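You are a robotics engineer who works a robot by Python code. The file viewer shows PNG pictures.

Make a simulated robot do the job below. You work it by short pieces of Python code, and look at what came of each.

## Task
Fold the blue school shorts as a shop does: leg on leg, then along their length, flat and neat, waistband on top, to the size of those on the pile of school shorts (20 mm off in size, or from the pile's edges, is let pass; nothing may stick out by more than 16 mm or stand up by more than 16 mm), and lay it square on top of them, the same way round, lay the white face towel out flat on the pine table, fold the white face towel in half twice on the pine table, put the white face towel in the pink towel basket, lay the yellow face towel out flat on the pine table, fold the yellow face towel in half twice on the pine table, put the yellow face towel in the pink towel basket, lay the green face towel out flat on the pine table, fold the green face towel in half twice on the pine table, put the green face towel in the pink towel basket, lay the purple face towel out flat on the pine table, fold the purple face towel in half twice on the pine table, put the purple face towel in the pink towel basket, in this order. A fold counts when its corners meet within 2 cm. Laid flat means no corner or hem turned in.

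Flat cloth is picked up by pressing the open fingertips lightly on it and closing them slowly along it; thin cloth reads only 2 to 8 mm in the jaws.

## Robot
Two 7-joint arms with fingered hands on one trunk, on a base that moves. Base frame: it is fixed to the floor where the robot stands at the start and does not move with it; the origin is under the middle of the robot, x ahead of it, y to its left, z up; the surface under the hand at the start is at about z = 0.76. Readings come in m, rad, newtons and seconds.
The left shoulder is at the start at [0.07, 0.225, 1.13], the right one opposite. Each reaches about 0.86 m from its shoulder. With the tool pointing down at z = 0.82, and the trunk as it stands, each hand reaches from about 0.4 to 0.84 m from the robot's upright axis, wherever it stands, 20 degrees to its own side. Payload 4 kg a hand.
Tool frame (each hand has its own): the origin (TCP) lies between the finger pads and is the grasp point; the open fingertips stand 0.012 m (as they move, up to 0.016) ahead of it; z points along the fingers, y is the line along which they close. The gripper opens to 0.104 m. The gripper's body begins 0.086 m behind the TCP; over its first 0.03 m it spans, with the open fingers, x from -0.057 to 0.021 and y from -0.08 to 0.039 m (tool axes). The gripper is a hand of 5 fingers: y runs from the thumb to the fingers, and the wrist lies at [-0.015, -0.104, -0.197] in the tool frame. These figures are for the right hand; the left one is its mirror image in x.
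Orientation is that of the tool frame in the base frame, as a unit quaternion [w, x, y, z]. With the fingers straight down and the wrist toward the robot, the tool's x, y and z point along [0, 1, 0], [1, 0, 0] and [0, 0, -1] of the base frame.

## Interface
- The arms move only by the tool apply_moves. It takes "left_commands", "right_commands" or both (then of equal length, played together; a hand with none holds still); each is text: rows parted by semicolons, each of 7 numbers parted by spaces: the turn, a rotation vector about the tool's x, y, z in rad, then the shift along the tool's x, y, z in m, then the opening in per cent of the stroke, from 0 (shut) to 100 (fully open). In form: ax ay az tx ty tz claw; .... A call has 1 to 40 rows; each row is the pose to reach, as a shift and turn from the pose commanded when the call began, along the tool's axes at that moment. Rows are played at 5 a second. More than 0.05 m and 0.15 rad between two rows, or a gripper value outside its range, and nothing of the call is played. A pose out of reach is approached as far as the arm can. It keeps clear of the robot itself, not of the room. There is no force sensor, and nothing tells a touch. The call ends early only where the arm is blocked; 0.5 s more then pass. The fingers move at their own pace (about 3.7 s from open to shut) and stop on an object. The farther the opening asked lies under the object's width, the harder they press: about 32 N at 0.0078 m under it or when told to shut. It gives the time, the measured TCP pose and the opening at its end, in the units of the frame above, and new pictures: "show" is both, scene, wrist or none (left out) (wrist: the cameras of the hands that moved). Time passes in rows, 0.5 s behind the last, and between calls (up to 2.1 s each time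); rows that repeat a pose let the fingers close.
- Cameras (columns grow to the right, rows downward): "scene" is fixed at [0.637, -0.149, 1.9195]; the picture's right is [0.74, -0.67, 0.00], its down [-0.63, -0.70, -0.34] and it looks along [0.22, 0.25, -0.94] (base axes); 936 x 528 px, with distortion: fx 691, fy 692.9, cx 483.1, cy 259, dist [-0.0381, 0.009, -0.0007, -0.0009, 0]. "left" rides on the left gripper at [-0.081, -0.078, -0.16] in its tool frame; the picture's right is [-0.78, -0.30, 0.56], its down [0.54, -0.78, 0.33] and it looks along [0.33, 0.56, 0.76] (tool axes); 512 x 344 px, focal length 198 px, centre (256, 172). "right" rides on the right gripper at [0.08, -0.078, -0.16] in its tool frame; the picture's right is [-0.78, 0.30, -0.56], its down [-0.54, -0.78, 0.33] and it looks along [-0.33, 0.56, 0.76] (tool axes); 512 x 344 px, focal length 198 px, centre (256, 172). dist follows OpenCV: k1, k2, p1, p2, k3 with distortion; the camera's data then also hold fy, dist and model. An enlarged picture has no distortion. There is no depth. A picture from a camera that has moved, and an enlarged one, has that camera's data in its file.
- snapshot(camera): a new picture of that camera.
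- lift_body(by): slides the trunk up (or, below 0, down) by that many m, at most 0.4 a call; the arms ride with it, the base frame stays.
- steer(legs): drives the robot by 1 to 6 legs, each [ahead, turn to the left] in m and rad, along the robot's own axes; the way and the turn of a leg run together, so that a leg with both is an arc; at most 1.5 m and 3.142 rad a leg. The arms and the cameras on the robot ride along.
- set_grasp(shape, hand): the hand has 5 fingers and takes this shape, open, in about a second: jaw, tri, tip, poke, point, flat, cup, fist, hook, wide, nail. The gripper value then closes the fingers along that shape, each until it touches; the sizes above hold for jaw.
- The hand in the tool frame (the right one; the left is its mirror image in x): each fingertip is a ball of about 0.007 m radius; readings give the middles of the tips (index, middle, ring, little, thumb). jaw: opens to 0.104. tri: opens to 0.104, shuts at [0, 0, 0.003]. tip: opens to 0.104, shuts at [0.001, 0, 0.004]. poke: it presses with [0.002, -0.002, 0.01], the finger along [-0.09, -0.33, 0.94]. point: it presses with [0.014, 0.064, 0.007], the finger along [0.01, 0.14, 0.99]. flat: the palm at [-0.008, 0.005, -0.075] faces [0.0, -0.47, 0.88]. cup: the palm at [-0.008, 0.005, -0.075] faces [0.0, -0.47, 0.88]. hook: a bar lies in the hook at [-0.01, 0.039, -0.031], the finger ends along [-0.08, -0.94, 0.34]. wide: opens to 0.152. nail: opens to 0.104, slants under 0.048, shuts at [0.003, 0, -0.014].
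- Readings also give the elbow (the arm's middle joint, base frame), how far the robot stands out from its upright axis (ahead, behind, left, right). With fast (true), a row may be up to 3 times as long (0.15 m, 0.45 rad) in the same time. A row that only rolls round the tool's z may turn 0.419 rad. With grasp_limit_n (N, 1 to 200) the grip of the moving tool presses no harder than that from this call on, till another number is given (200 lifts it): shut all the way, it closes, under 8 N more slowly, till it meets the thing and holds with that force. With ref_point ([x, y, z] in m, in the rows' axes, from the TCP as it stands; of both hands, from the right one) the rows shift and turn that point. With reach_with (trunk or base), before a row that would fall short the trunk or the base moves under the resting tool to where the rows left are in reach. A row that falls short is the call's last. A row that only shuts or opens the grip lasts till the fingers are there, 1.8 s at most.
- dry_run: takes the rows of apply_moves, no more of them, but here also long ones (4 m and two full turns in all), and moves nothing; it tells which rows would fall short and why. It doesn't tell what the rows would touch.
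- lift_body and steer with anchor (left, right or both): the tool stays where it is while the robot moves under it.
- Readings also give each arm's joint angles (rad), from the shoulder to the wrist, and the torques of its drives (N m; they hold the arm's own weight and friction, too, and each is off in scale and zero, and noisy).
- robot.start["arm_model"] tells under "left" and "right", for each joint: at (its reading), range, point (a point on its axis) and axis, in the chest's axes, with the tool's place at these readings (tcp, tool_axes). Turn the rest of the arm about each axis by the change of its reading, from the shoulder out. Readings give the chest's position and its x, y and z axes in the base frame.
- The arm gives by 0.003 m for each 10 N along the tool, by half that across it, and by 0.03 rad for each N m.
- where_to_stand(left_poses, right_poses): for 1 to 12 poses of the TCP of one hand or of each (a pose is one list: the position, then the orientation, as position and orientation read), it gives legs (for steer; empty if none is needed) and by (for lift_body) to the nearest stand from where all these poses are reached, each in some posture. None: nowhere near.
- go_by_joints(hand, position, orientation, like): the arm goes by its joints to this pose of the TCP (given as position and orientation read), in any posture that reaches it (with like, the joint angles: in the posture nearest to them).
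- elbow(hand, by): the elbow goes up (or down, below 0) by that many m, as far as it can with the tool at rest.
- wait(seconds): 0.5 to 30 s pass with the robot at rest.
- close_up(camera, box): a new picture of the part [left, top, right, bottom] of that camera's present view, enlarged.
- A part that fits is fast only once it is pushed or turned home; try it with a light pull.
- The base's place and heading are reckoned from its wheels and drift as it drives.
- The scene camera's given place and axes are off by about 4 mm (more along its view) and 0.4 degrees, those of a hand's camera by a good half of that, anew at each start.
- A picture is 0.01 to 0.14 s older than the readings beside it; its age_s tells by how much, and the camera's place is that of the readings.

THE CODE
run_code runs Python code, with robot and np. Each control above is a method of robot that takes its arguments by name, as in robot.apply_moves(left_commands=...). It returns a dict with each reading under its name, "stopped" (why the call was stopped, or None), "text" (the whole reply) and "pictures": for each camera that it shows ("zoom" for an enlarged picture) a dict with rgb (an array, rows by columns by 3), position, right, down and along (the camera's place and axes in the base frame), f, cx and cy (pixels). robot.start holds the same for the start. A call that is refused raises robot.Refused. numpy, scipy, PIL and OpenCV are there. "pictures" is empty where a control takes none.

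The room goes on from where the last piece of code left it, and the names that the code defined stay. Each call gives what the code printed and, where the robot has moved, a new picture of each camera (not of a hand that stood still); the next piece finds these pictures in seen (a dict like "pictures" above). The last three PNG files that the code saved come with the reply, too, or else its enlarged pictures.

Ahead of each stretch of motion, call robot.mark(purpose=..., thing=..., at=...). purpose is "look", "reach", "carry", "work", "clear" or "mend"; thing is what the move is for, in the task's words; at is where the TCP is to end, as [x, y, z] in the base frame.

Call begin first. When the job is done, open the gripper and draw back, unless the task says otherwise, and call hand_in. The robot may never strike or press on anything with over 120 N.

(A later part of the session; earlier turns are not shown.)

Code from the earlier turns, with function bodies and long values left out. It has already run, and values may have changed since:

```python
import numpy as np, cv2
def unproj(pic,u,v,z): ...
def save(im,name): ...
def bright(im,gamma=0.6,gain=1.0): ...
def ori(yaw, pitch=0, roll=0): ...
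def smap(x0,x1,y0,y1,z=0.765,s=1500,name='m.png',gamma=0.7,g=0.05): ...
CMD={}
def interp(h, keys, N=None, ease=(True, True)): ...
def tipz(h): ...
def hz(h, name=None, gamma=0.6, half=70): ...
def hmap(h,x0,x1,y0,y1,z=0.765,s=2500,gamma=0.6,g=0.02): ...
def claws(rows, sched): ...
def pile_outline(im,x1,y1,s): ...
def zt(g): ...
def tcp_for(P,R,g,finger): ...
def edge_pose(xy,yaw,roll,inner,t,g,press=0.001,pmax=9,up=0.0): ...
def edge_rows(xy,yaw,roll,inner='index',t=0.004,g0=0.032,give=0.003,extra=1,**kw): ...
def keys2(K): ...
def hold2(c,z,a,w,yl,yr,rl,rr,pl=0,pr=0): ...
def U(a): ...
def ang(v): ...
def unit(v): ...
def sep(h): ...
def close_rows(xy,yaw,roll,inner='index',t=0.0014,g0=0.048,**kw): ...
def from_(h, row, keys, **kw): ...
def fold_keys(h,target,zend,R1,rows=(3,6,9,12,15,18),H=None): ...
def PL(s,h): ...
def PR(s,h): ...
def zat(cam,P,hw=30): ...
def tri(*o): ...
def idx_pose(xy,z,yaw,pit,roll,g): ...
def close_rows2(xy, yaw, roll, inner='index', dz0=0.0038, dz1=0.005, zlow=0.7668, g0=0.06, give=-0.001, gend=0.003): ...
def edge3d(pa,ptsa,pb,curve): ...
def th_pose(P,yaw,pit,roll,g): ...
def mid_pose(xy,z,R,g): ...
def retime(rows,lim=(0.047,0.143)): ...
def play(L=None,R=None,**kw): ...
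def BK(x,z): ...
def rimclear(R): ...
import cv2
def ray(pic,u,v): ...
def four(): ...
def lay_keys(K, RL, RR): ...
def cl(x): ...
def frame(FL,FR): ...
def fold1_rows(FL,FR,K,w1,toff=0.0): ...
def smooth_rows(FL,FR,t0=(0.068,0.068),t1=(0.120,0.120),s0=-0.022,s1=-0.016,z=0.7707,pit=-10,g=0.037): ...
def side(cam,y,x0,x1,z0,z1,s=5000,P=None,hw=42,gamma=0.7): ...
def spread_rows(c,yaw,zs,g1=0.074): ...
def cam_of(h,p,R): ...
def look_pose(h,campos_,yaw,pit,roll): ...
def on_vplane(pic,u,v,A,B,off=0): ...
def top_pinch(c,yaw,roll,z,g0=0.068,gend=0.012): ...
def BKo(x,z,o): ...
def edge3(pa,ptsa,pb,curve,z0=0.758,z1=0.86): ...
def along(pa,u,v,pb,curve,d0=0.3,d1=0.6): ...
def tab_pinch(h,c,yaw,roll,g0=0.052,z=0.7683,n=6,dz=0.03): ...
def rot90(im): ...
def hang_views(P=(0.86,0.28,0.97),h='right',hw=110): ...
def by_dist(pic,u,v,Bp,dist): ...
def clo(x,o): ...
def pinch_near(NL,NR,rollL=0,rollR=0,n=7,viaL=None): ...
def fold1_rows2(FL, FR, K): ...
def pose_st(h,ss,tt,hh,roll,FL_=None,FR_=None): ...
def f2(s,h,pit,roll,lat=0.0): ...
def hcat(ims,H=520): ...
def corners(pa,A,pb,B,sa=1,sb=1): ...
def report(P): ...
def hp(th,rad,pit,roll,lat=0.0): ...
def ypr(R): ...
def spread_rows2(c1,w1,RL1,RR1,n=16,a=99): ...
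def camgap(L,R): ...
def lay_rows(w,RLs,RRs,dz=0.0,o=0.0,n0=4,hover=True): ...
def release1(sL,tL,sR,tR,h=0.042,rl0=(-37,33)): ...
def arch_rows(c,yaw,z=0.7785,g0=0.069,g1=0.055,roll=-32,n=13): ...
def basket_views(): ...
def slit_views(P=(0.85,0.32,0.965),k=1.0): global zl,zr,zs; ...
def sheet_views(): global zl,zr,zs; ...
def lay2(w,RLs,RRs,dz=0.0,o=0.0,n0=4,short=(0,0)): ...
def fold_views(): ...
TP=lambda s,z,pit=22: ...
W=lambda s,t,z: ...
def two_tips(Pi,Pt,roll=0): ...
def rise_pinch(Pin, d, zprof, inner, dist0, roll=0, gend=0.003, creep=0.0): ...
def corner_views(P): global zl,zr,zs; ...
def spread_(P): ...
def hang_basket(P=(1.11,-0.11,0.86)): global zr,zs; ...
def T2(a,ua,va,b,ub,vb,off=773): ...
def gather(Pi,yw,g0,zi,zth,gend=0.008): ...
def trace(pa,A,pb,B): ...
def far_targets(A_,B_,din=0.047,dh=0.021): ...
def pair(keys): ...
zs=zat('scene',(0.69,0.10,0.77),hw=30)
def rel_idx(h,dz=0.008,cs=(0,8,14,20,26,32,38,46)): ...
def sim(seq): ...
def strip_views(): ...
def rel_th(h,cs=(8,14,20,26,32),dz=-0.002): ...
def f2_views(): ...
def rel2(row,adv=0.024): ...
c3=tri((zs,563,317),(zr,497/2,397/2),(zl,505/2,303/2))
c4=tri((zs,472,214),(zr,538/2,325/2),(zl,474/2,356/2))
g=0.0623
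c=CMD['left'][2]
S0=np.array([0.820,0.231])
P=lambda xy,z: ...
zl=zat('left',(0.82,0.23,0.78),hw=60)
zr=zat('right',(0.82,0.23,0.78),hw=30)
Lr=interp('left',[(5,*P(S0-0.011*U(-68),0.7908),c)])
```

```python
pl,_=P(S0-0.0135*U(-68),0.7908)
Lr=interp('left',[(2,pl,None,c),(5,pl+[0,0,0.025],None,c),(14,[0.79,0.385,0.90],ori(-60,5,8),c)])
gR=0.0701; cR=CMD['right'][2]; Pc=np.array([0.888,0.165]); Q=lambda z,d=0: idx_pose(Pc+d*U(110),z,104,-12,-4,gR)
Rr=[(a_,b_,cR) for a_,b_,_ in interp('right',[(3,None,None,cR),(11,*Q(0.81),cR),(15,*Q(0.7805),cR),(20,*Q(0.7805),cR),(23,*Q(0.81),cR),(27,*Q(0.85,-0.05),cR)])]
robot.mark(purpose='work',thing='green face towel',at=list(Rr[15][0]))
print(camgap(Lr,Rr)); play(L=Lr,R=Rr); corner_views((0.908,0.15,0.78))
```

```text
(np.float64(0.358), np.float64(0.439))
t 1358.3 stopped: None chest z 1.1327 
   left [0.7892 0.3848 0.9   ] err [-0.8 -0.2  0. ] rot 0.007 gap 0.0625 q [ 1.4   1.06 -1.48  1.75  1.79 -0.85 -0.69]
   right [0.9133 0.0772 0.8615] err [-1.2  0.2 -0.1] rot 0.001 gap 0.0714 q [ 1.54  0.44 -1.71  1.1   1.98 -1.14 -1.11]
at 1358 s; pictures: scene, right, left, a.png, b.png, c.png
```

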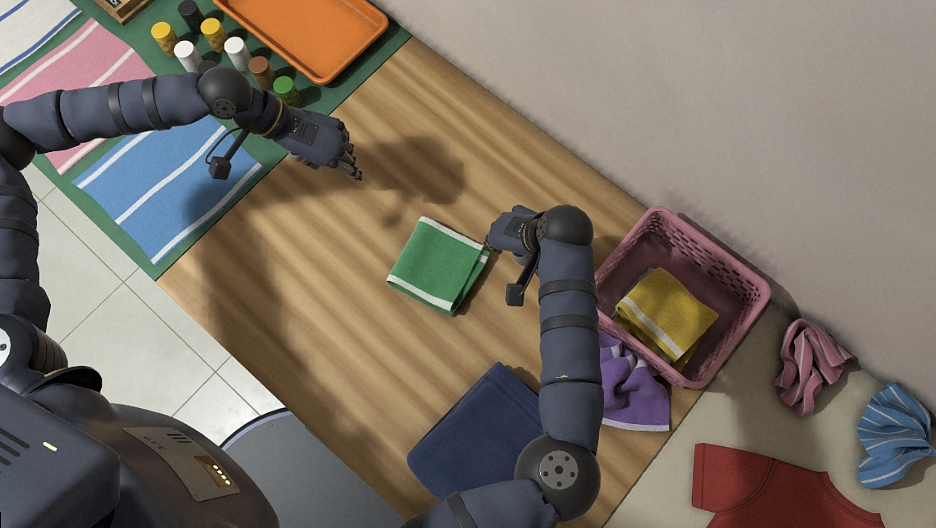

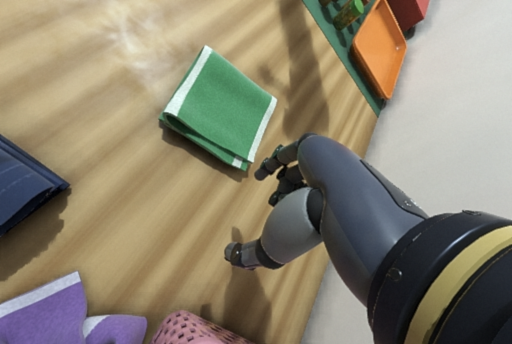

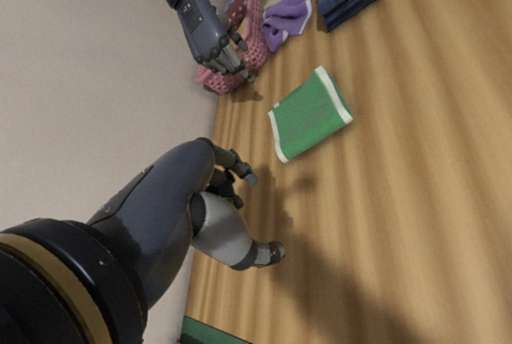

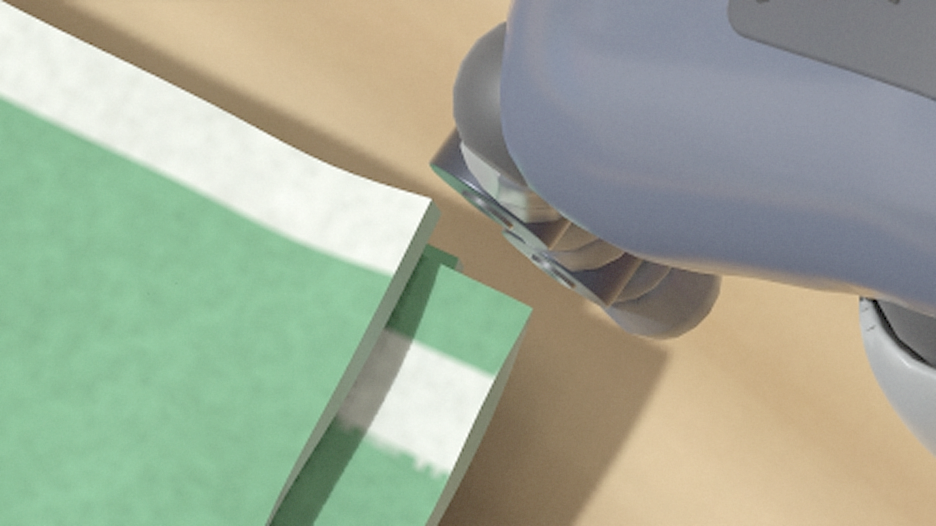

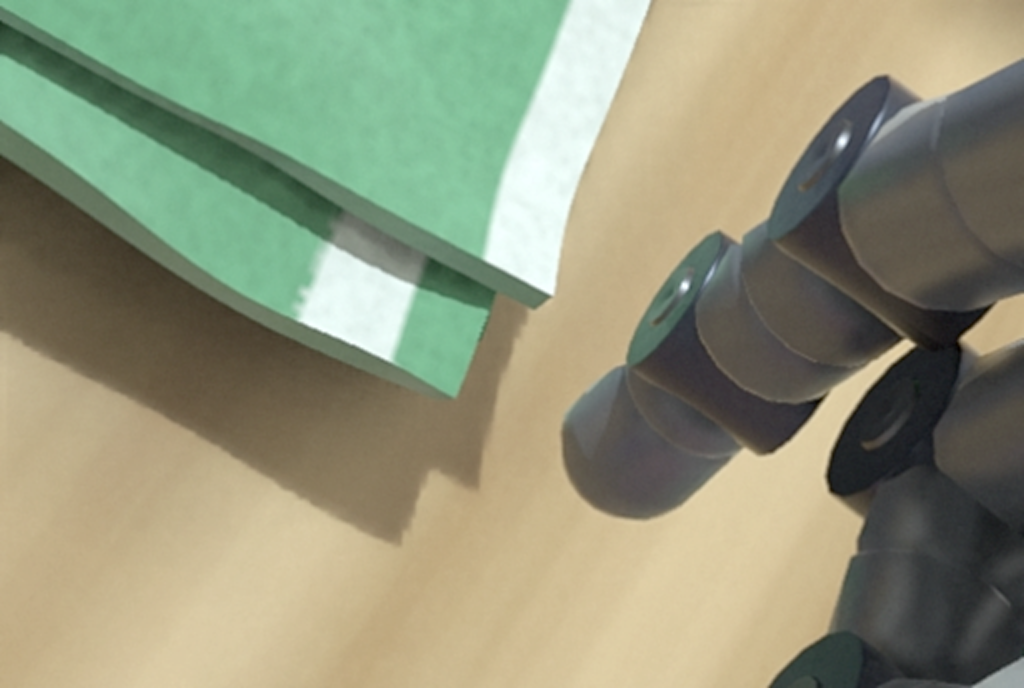

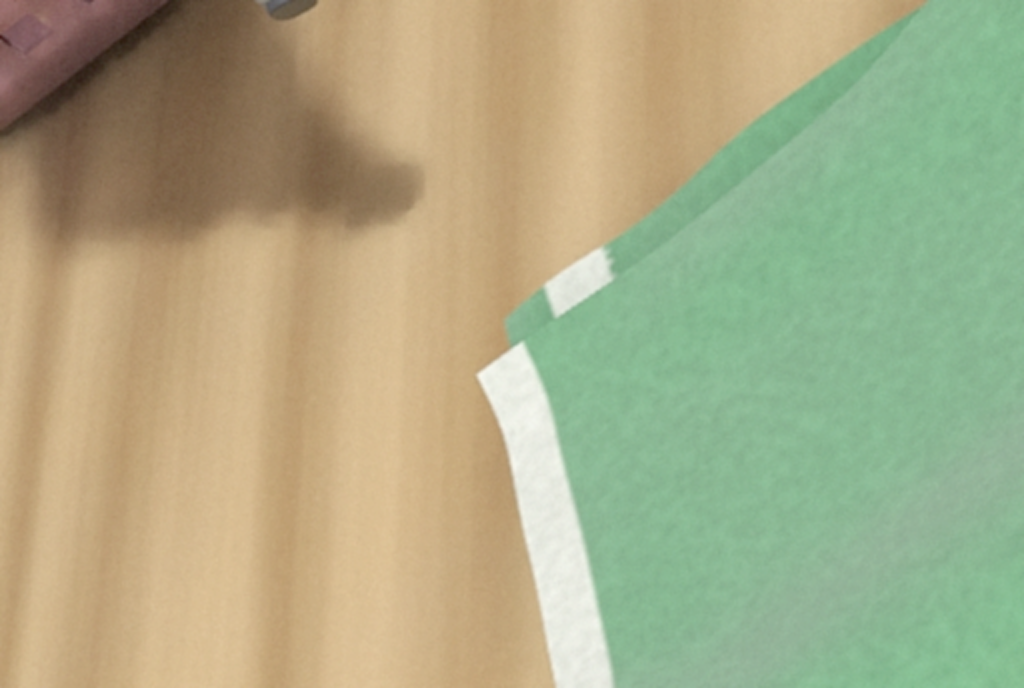

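```python
c3=tri((zs,531,309),(zr,456/2,398/2),(zl,505/2,321/2)); c4=tri((zs,432,199),(zr,552/2,296/2),(zl,476/2,375/2)); print(c3,c4)
c2=unproj(zs,459,261,0.7735); print(c2, unproj(zr,484/2,338/2,0.7735))
spread_({'1':np.array([0.906,0.1555,0.765]),'2':c2,'3':c3[0],'4':c4[0]})
smap(0.70,0.94,0.08,0.34,z=0.778,s=3000,name='a.png',g=0.02)
```

```text
(array([0.9094, 0.1421, 0.7788]), np.float64(0.0025713501593712614)) (array([0.9083, 0.158 , 0.7852]), np.float64(0.002800266499117603))
[0.9087 0.1539 0.7735] [0.9062 0.1516 0.7735]
1 2 planar 3.1  3D 9.1
1 3 planar 13.8  3D 19.5
1 4 planar 3.4  3D 20.5
2 3 planar 11.8  3D 13.0
2 4 planar 4.1  3D 12.4
3 4 planar 16.0  3D 17.2
map: x=0.940-row/3000  y=0.340-col/3000
at 1358 s; pictures: a.png
```

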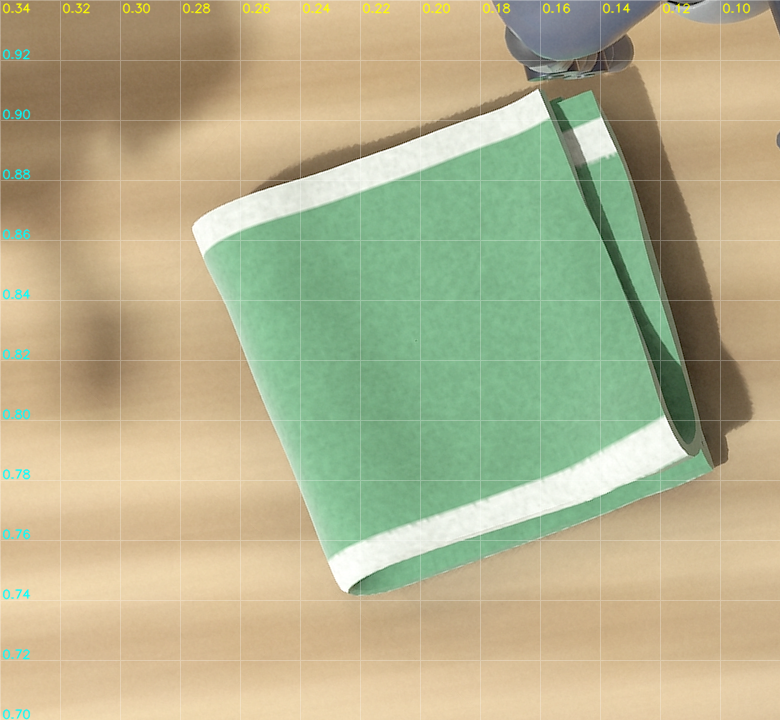

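```python
yw=108; Ee=np.array([0.847,0.128])
cr=close_rows2(Ee+0.068*U(yw),yw,-2,inner='index',dz0=0.0118,dz1=0.0102,zlow=0.7668,g0=0.071,gend=0.008); p0,Rm,_=cr[0]
A=[(a_,b_,cR) for a_,b_,_ in interp('right',[(6,p0+[0,0,0.035],Rm,cR),(10,p0,Rm,cR)])]
C=cr[1:]+[cr[-1]]
Rr=A+C+from_('right',C[-1],[(4,C[-1][0]+np.r_[0.006*U(yw),0.032],None,0)])
robot.mark(purpose='reach',thing='green face towel',at=list(p0))
play(R=Rr,grasp_limit_n=18); print(sep('right'))
save(hcat([hz('right',half=115),bright(zat('left',(0.83,0.19,0.79),hw=45)['rgb'],0.7)]),'c.png')
```

```text
t 1364.6 stopped: None chest z 1.1332 
   right [0.8269 0.1866 0.8086] err [-1.1 -0.2 -0. ] rot 0.006 gap 0.0123 q [ 1.14  0.44 -1.41  1.14  2.32 -0.98 -1.5 ]
0.023247580519271244
at 1365 s; pictures: scene, right, c.png
```

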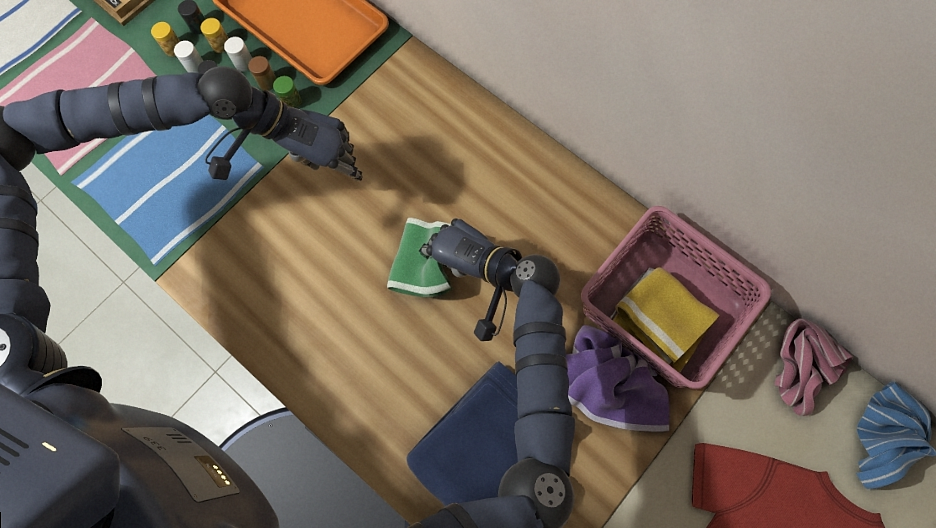

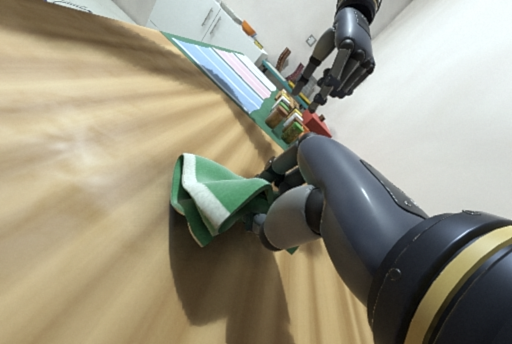

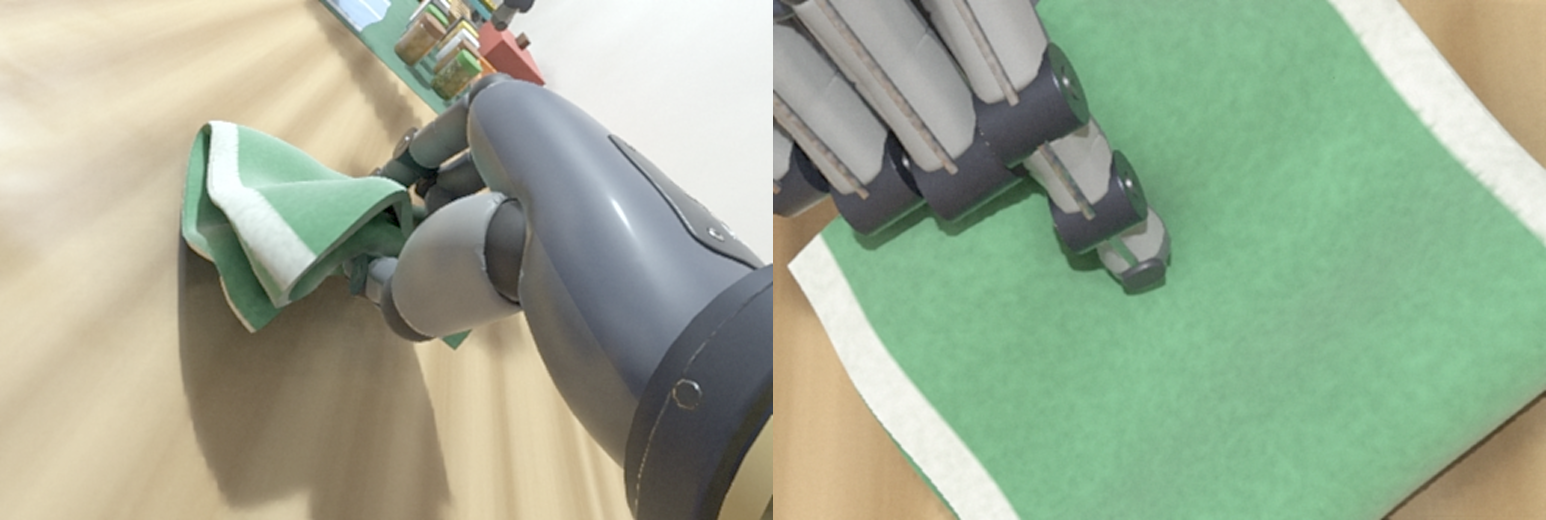

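```python
Rr=interp('right',[(5,[0.828,0.195,0.868],ori(104,9,-2),0),(11,[0.875,0.145,0.94],ori(78,10,0),0),(17,[0.965,0.04,0.985],ori(42,15,0),0),(23,[1.058,-0.09,0.99],ori(2,24,0),0),(29,[1.104,-0.134,0.935],ori(-12,30,0),0)])
robot.mark(purpose='carry',thing='green face towel',at=[1.072,-0.138,0.861])
play(R=Rr); print(sep('right')); hang_basket((1.10,-0.13,0.88))
```

```text
t 1371.0 stopped: None chest z 1.1334 
   right [ 1.1038 -0.1341  0.935 ] err [-0.2 -0.1  0. ] rot 0.002 gap 0.0074 q [ 1.61  0.72 -1.9   1.27  0.41 -0.84  1.6 ]
0.02145250568115529
at 1372 s; pictures: scene, right, a.png, b.png
```

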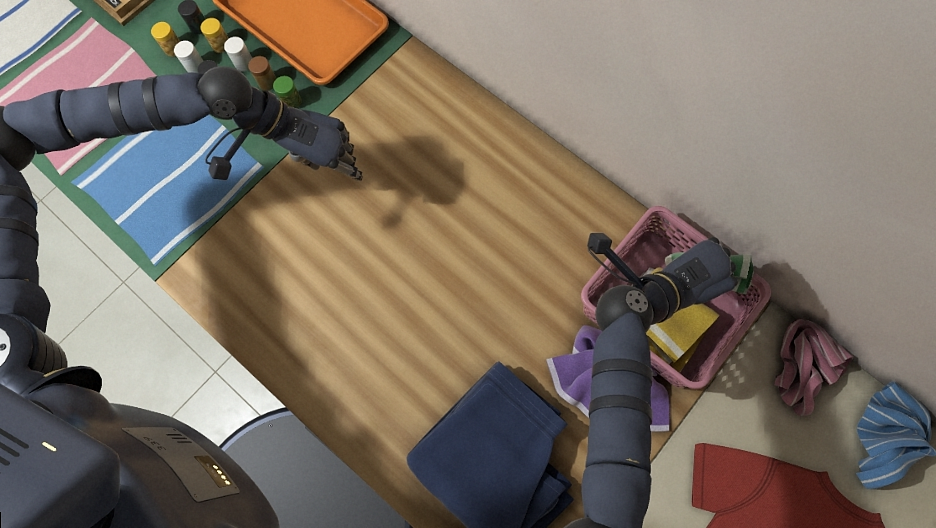

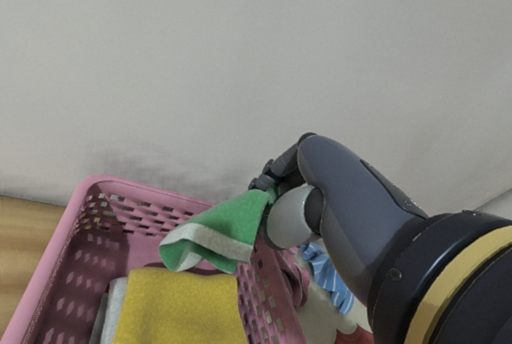

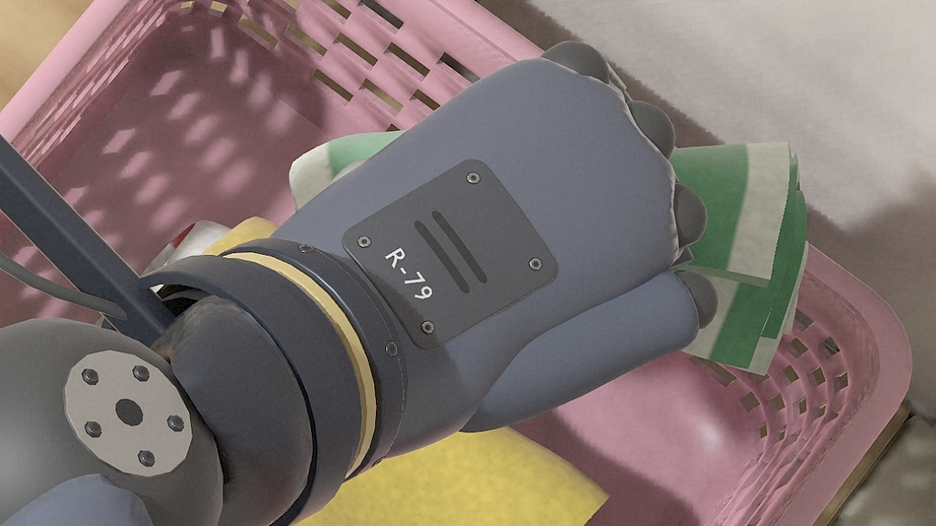

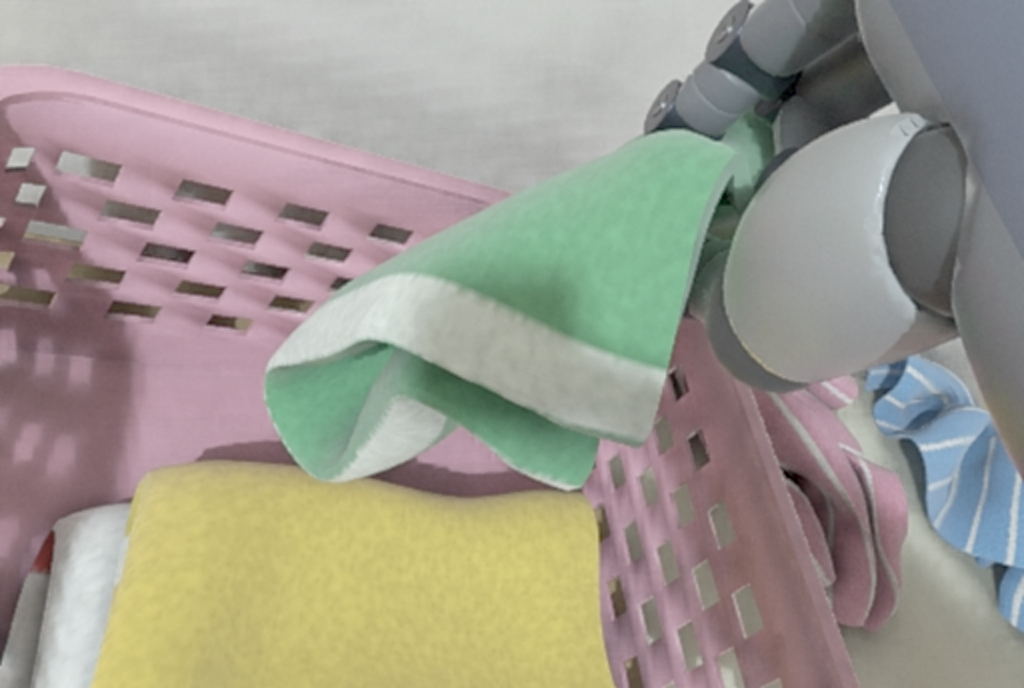

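```python
print('closed corner',tri((zs,292,172),(zr,268/2,385/2)), tri((zs,300,205),(zr,320/2,478/2)))
for z in (0.87,0.89,0.91): print(z,'spine far',unproj(zs,795,150,z).round(3),'c4',unproj(zs,770,278,z+0.02).round(3))
for z in (0.88,0.90,0.92): print(z,'loops',unproj(zr,640/2,445/2,z).round(3),unproj(zr,580/2,488/2,z).round(3))
```

```text
closed corner (array([ 1.0898, -0.0789,  0.862 ]), np.float64(0.001932026605118441)) (array([ 1.0734, -0.0889,  0.872 ]), np.float64(0.008039317319383446))
0.87 spine far [ 1.197 -0.168  0.87 ] c4 [ 1.153 -0.187  0.89 ]
0.89 spine far [ 1.186 -0.167  0.89 ] c4 [ 1.143 -0.186  0.91 ]
0.91 spine far [ 1.175 -0.167  0.91 ] c4 [ 1.132 -0.186  0.93 ]
0.88 loops [ 1.082 -0.166  0.88 ] [ 1.068 -0.146  0.88 ]
0.9 loops [ 1.068 -0.148  0.9  ] [ 1.055 -0.13   0.9  ]
0.92 loops [ 1.054 -0.129  0.92 ] [ 1.043 -0.114  0.92 ]
at 1372 s; pictures: none, as the robot has not moved
```

```python
Rr=interp('right',[(7,[1.088,-0.136,0.903],ori(-30,24,9),0)])
play(R=Rr); print(sep('right')); hang_basket((1.10,-0.13,0.86))
```

```text
t 1373.6 stopped: None chest z 1.1319 
   right [ 1.0872 -0.1356  0.9022] err [-0.8  0.4 -0.8] rot 0.005 gap 0.0063 q [ 1.55  0.66 -1.86  1.24  0.51 -1.08  1.82]
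0.022635149657115147
at 1374 s; pictures: scene, right, a.png, b.png
```

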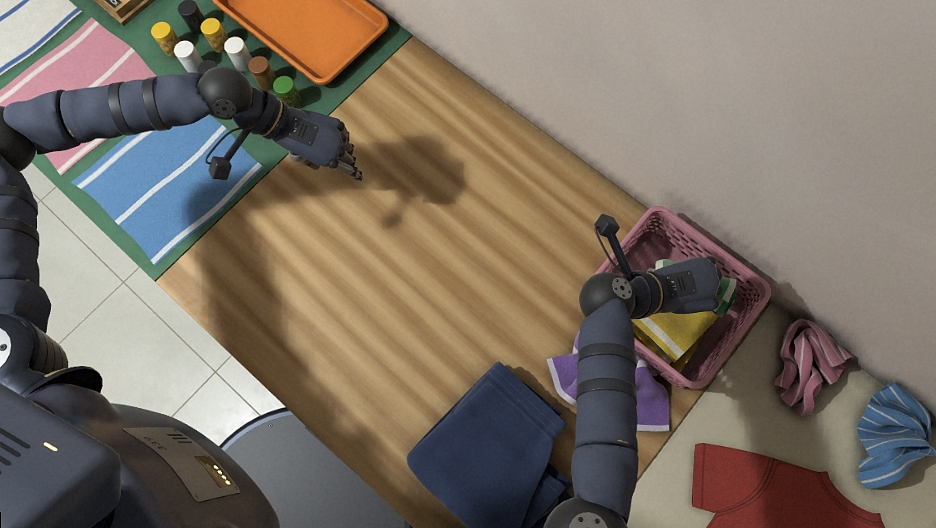

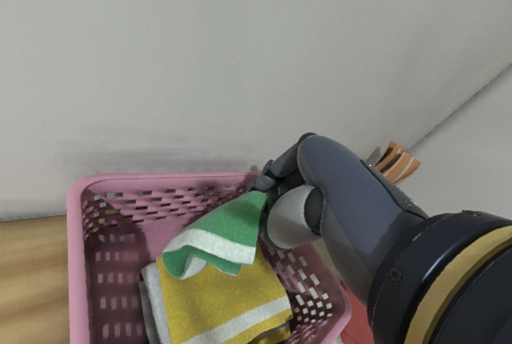

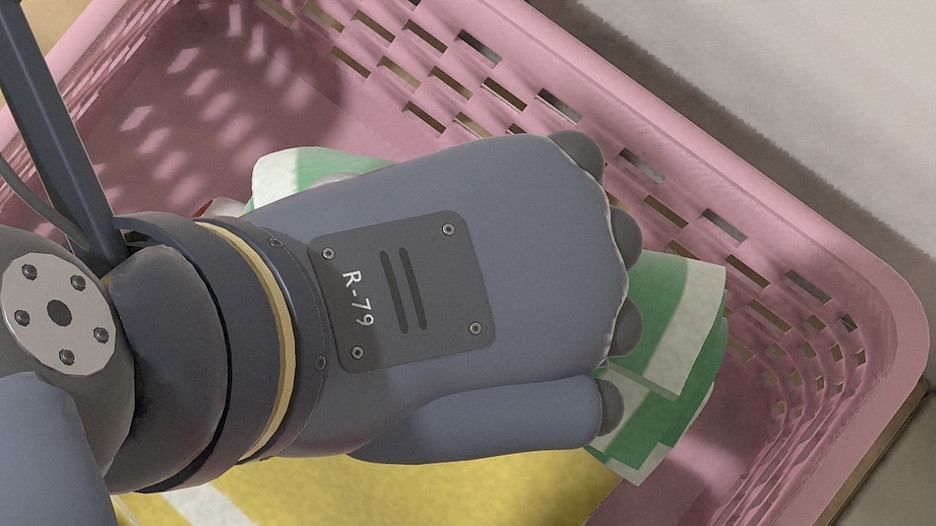

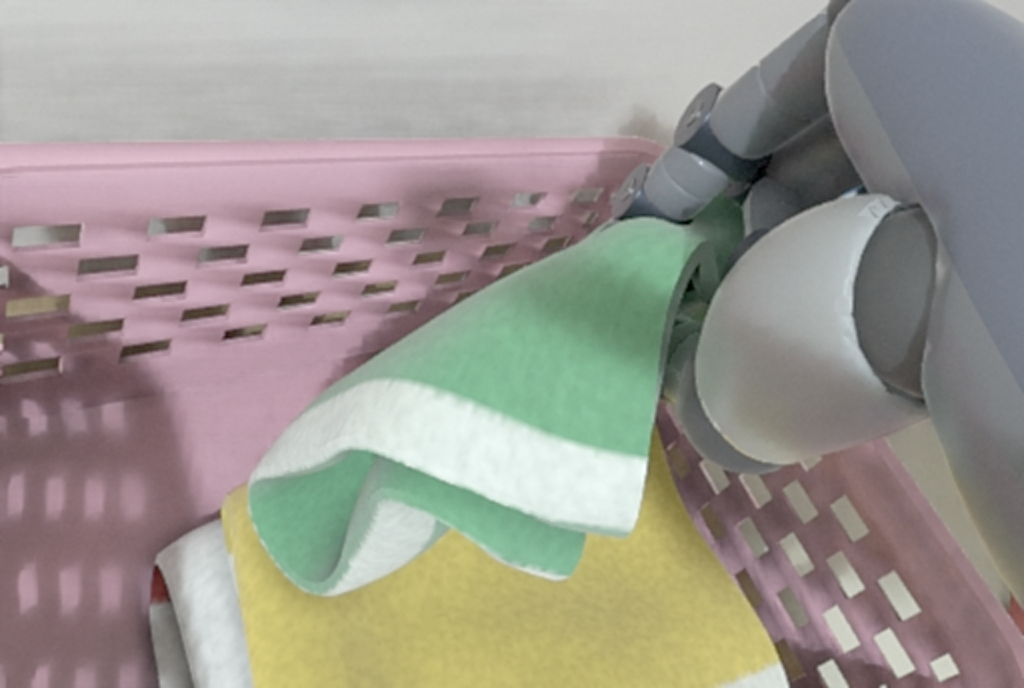

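```python
Rr=interp('right',[(3,[1.087,-0.136,0.882],ori(-30,24,9),0),(6,[1.074,-0.137,0.868],ori(-29,17,8),0),(10,[1.058,-0.138,0.863],ori(-25,5,6),0)])
play(R=Rr); print(sep('right')); hang_basket((1.08,-0.13,0.84))
save(hmap('right',0.96,1.17,-0.24,-0.02,z=0.818,s=3200),'c.png')
```

```text
t 1376.0 stopped: None chest z 1.1334 
   right [ 1.0573 -0.1379  0.863 ] err [-0.7  0.1  0. ] rot 0.004 gap 0.0053 q [ 1.54  0.7  -1.81  1.16  0.94 -0.97  1.39]
0.021519061317817747
at 1376 s; pictures: scene, right, a.png, b.png, c.png
```

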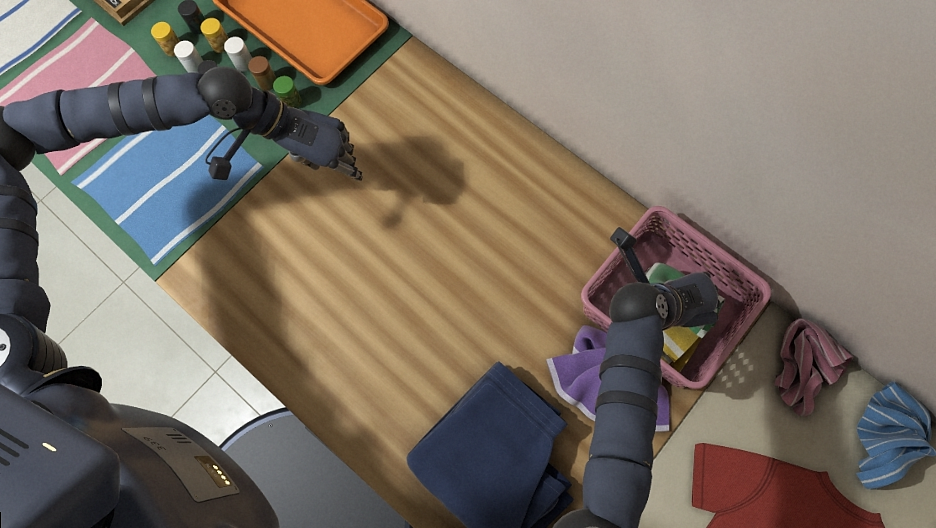

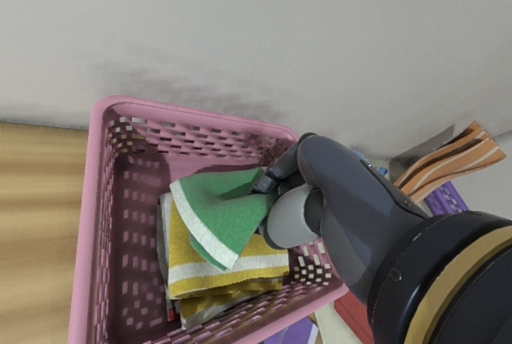

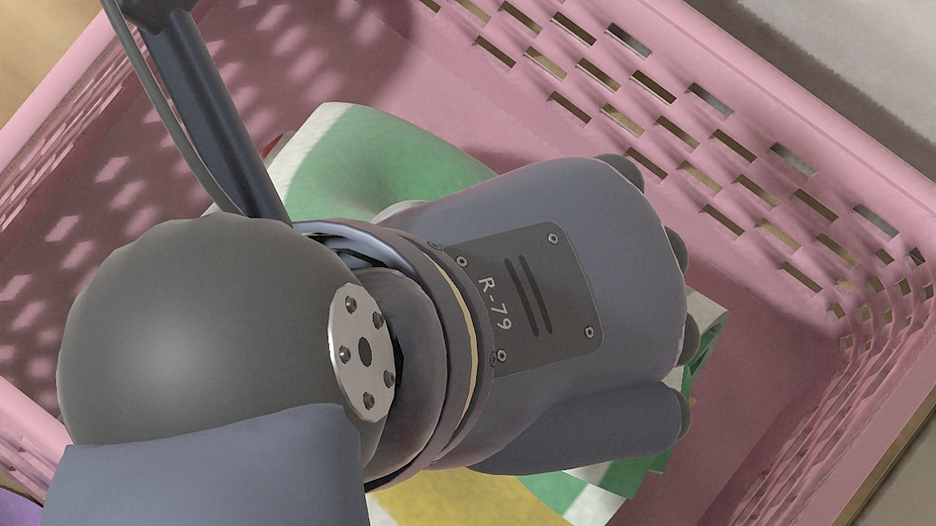

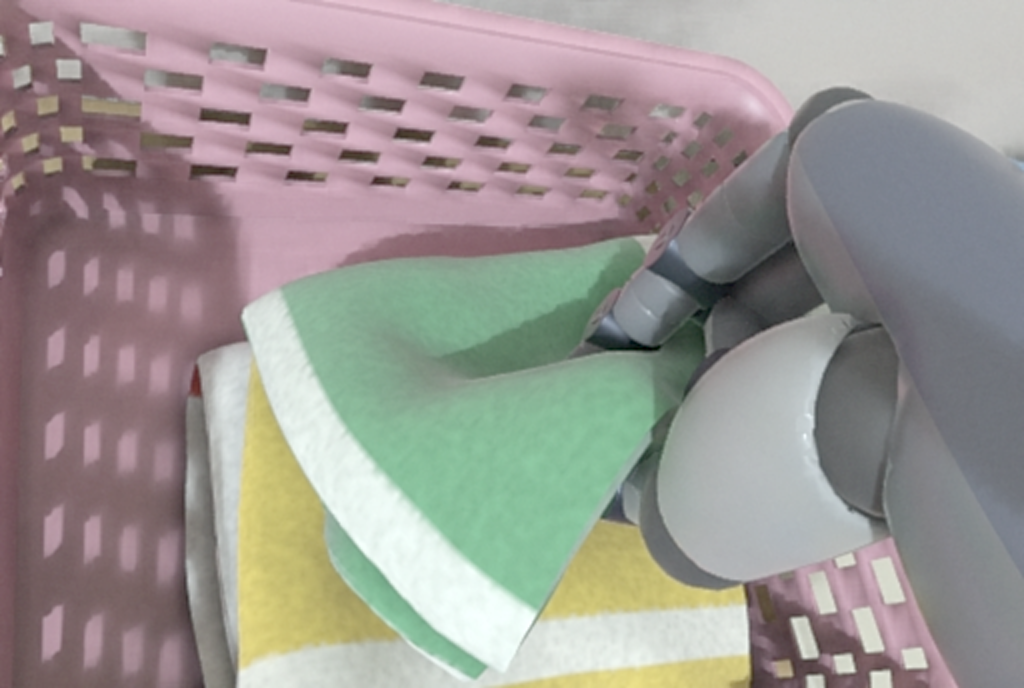

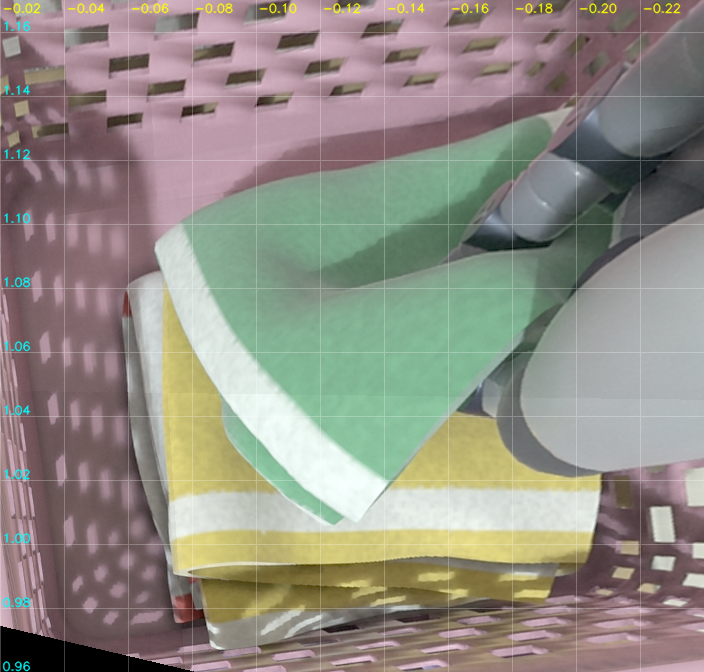

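```python
pr,Rp_,_=CMD['right']; Pi3=pr+Rp_@np.array([0,(0.006+0.017)/2,zt(0.006)]); rows=[]
for i,c in enumerate([0,0,12,18,24,30,36,42]):
    g=max(0.006,c/100*0.104); f=min(1,(i+1)/4); Rm=ori(-25+6*(i+1)/8,5-10*f,6-4*f)
    rows.append((tcp_for(Pi3+np.array([0.004*min(1,(i+1)/2),0,0.001]),Rm,g,'index'),Rm,c))
robot.mark(purpose='carry',thing='green face towel',at=list(rows[-1][0]))
play(R=rows); hang_basket((1.05,-0.14,0.83))
save(hmap('right',0.95,1.17,-0.24,-0.02,z=0.82,s=3200),'c.png')
```

```text
t 1378.0 stopped: None chest z 1.1337 
   right [ 1.0436 -0.1333  0.8667] err [-0.9 -0.2  0.2] rot 0.002 gap 0.0424 q [ 1.57  0.66 -1.78  1.03  1.22 -1.02  1.04]
at 1378 s; pictures: scene, right, a.png, b.png, c.png
```

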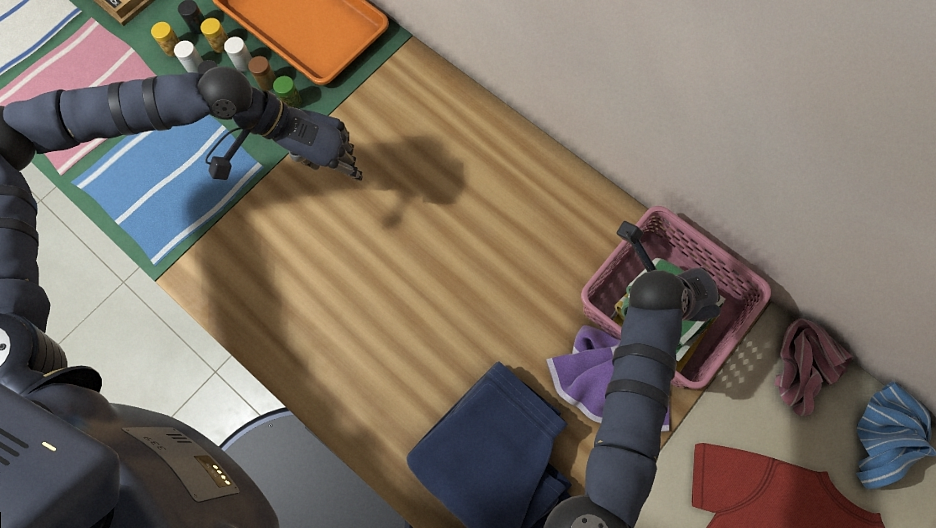

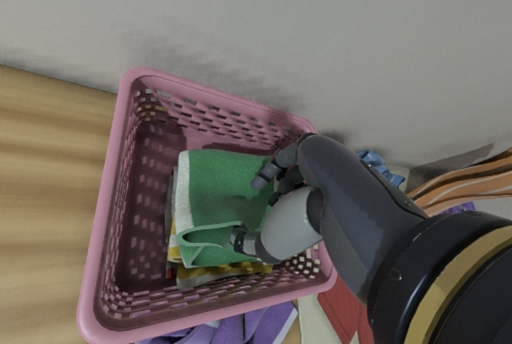

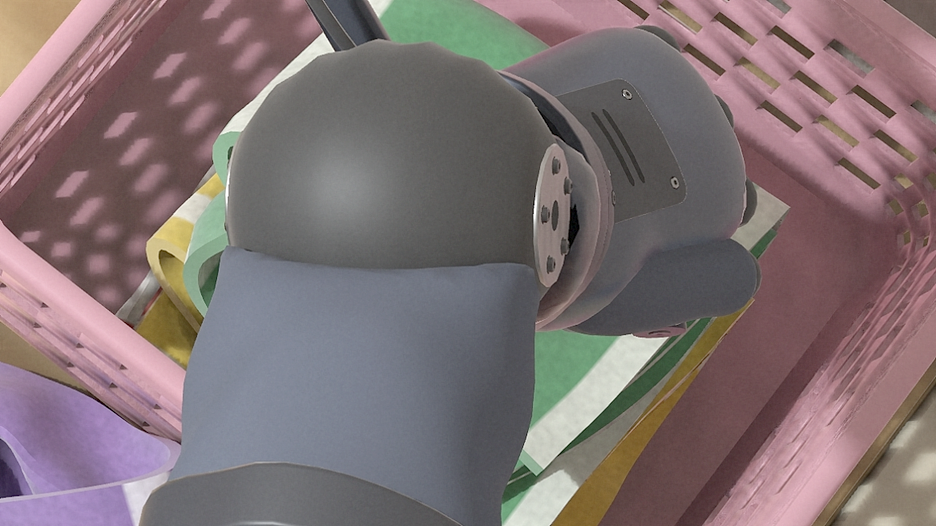

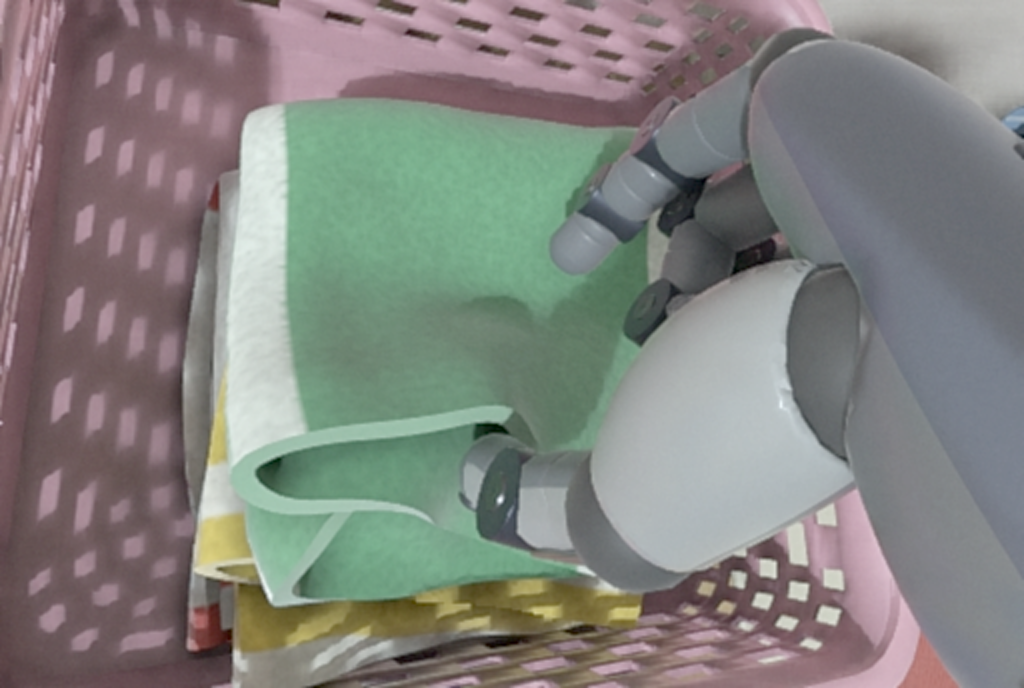

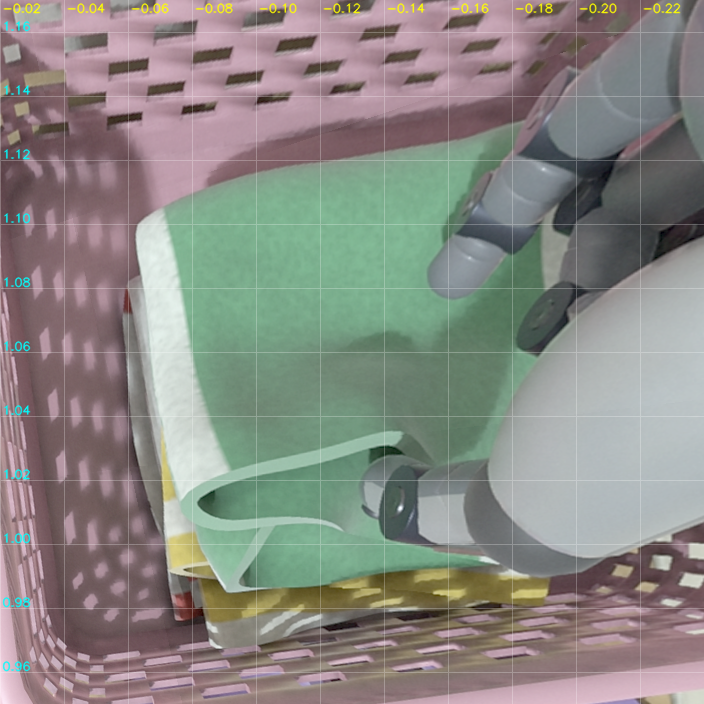

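```python
pr,Rp_,_=CMD['right']
rows=interp('right',[(5,pr+[-0.022,0.002,0.012],ori(-12,-3,0),70),(12,[1.02,-0.105,0.925],ori(15,2,0),70)])
rows=claws(rows,{0:48,1:54,2:60,3:65,4:70})
robot.mark(purpose='clear',thing='green face towel',at=list(rows[-1][0]))
play(R=rows); hang_basket((1.03,-0.14,0.83))
save(hmap('right',0.95,1.17,-0.24,-0.02,z=0.825,s=3200),'c.png')
```

```text
t 1381.1 stopped: None chest z 1.1333 
   right [ 1.0193 -0.1052  0.9252] err [-0.7 -0.2  0.2] rot 0.005 gap 0.0749 q [ 1.64  0.83 -1.73  1.3   1.35 -0.86  0.48]
at 1381 s; pictures: scene, right, a.png, b.png, c.png
```

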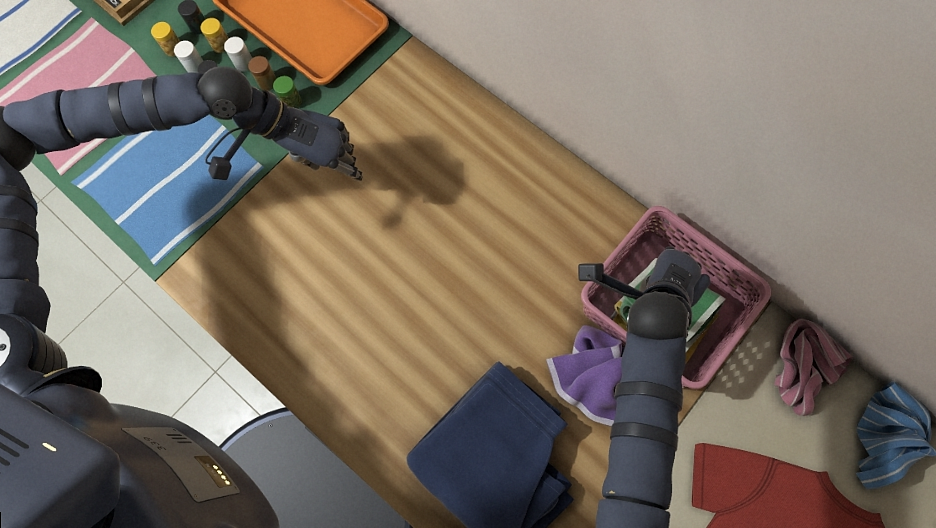

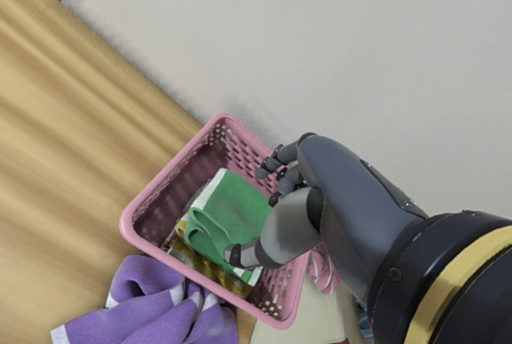

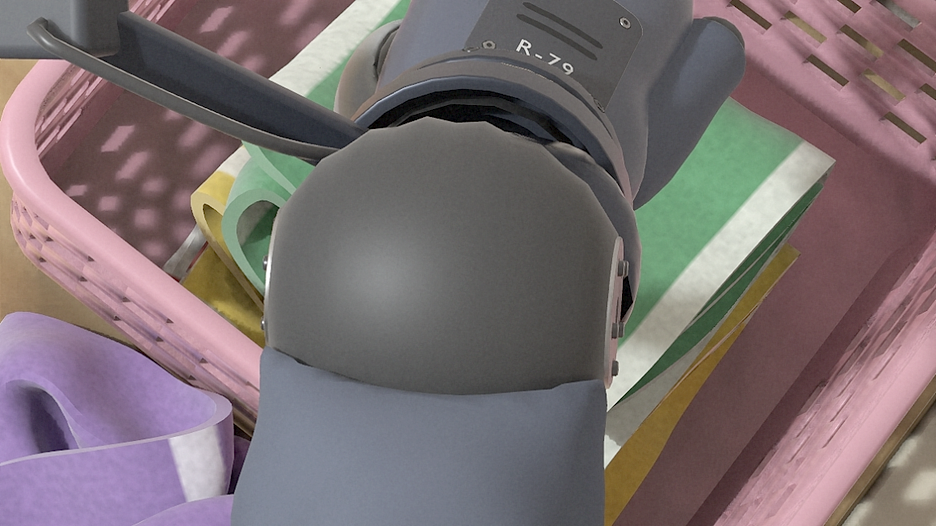

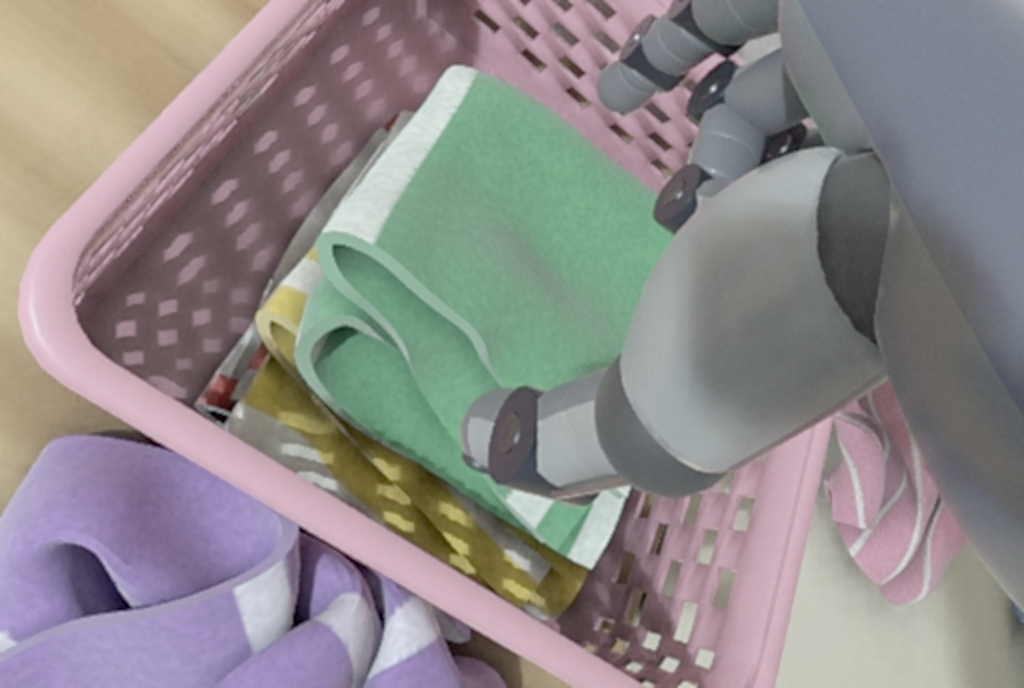

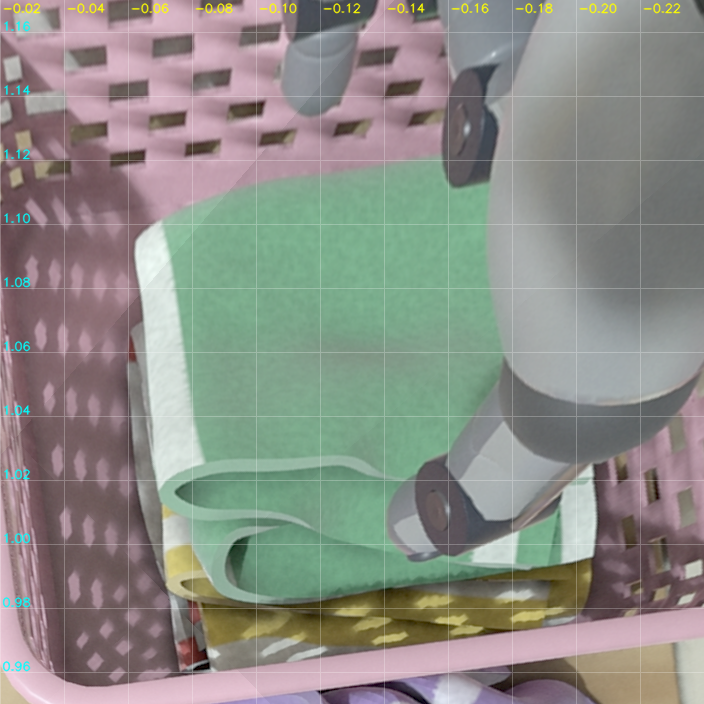

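```python
smap(0.78,1.0,-0.30,0.0,z=0.775,s=3000,name='a.png',g=0.02)
zl=zat('left',(0.89,-0.12,0.78),hw=40); zr=zat('right',(0.90,-0.12,0.78),hw=110)
save(cv2.resize(bright(zl['rgb'],0.6),None,fx=2,fy=2,interpolation=cv2.INTER_CUBIC),'b.png'); save(cv2.resize(bright(zr['rgb'],0.6),None,fx=2,fy=2,interpolation=cv2.INTER_CUBIC),'c.png')
```

```text
map: x=1.000-row/3000  y=0.000-col/3000
at 1381 s; pictures: a.png, b.png, c.png
```

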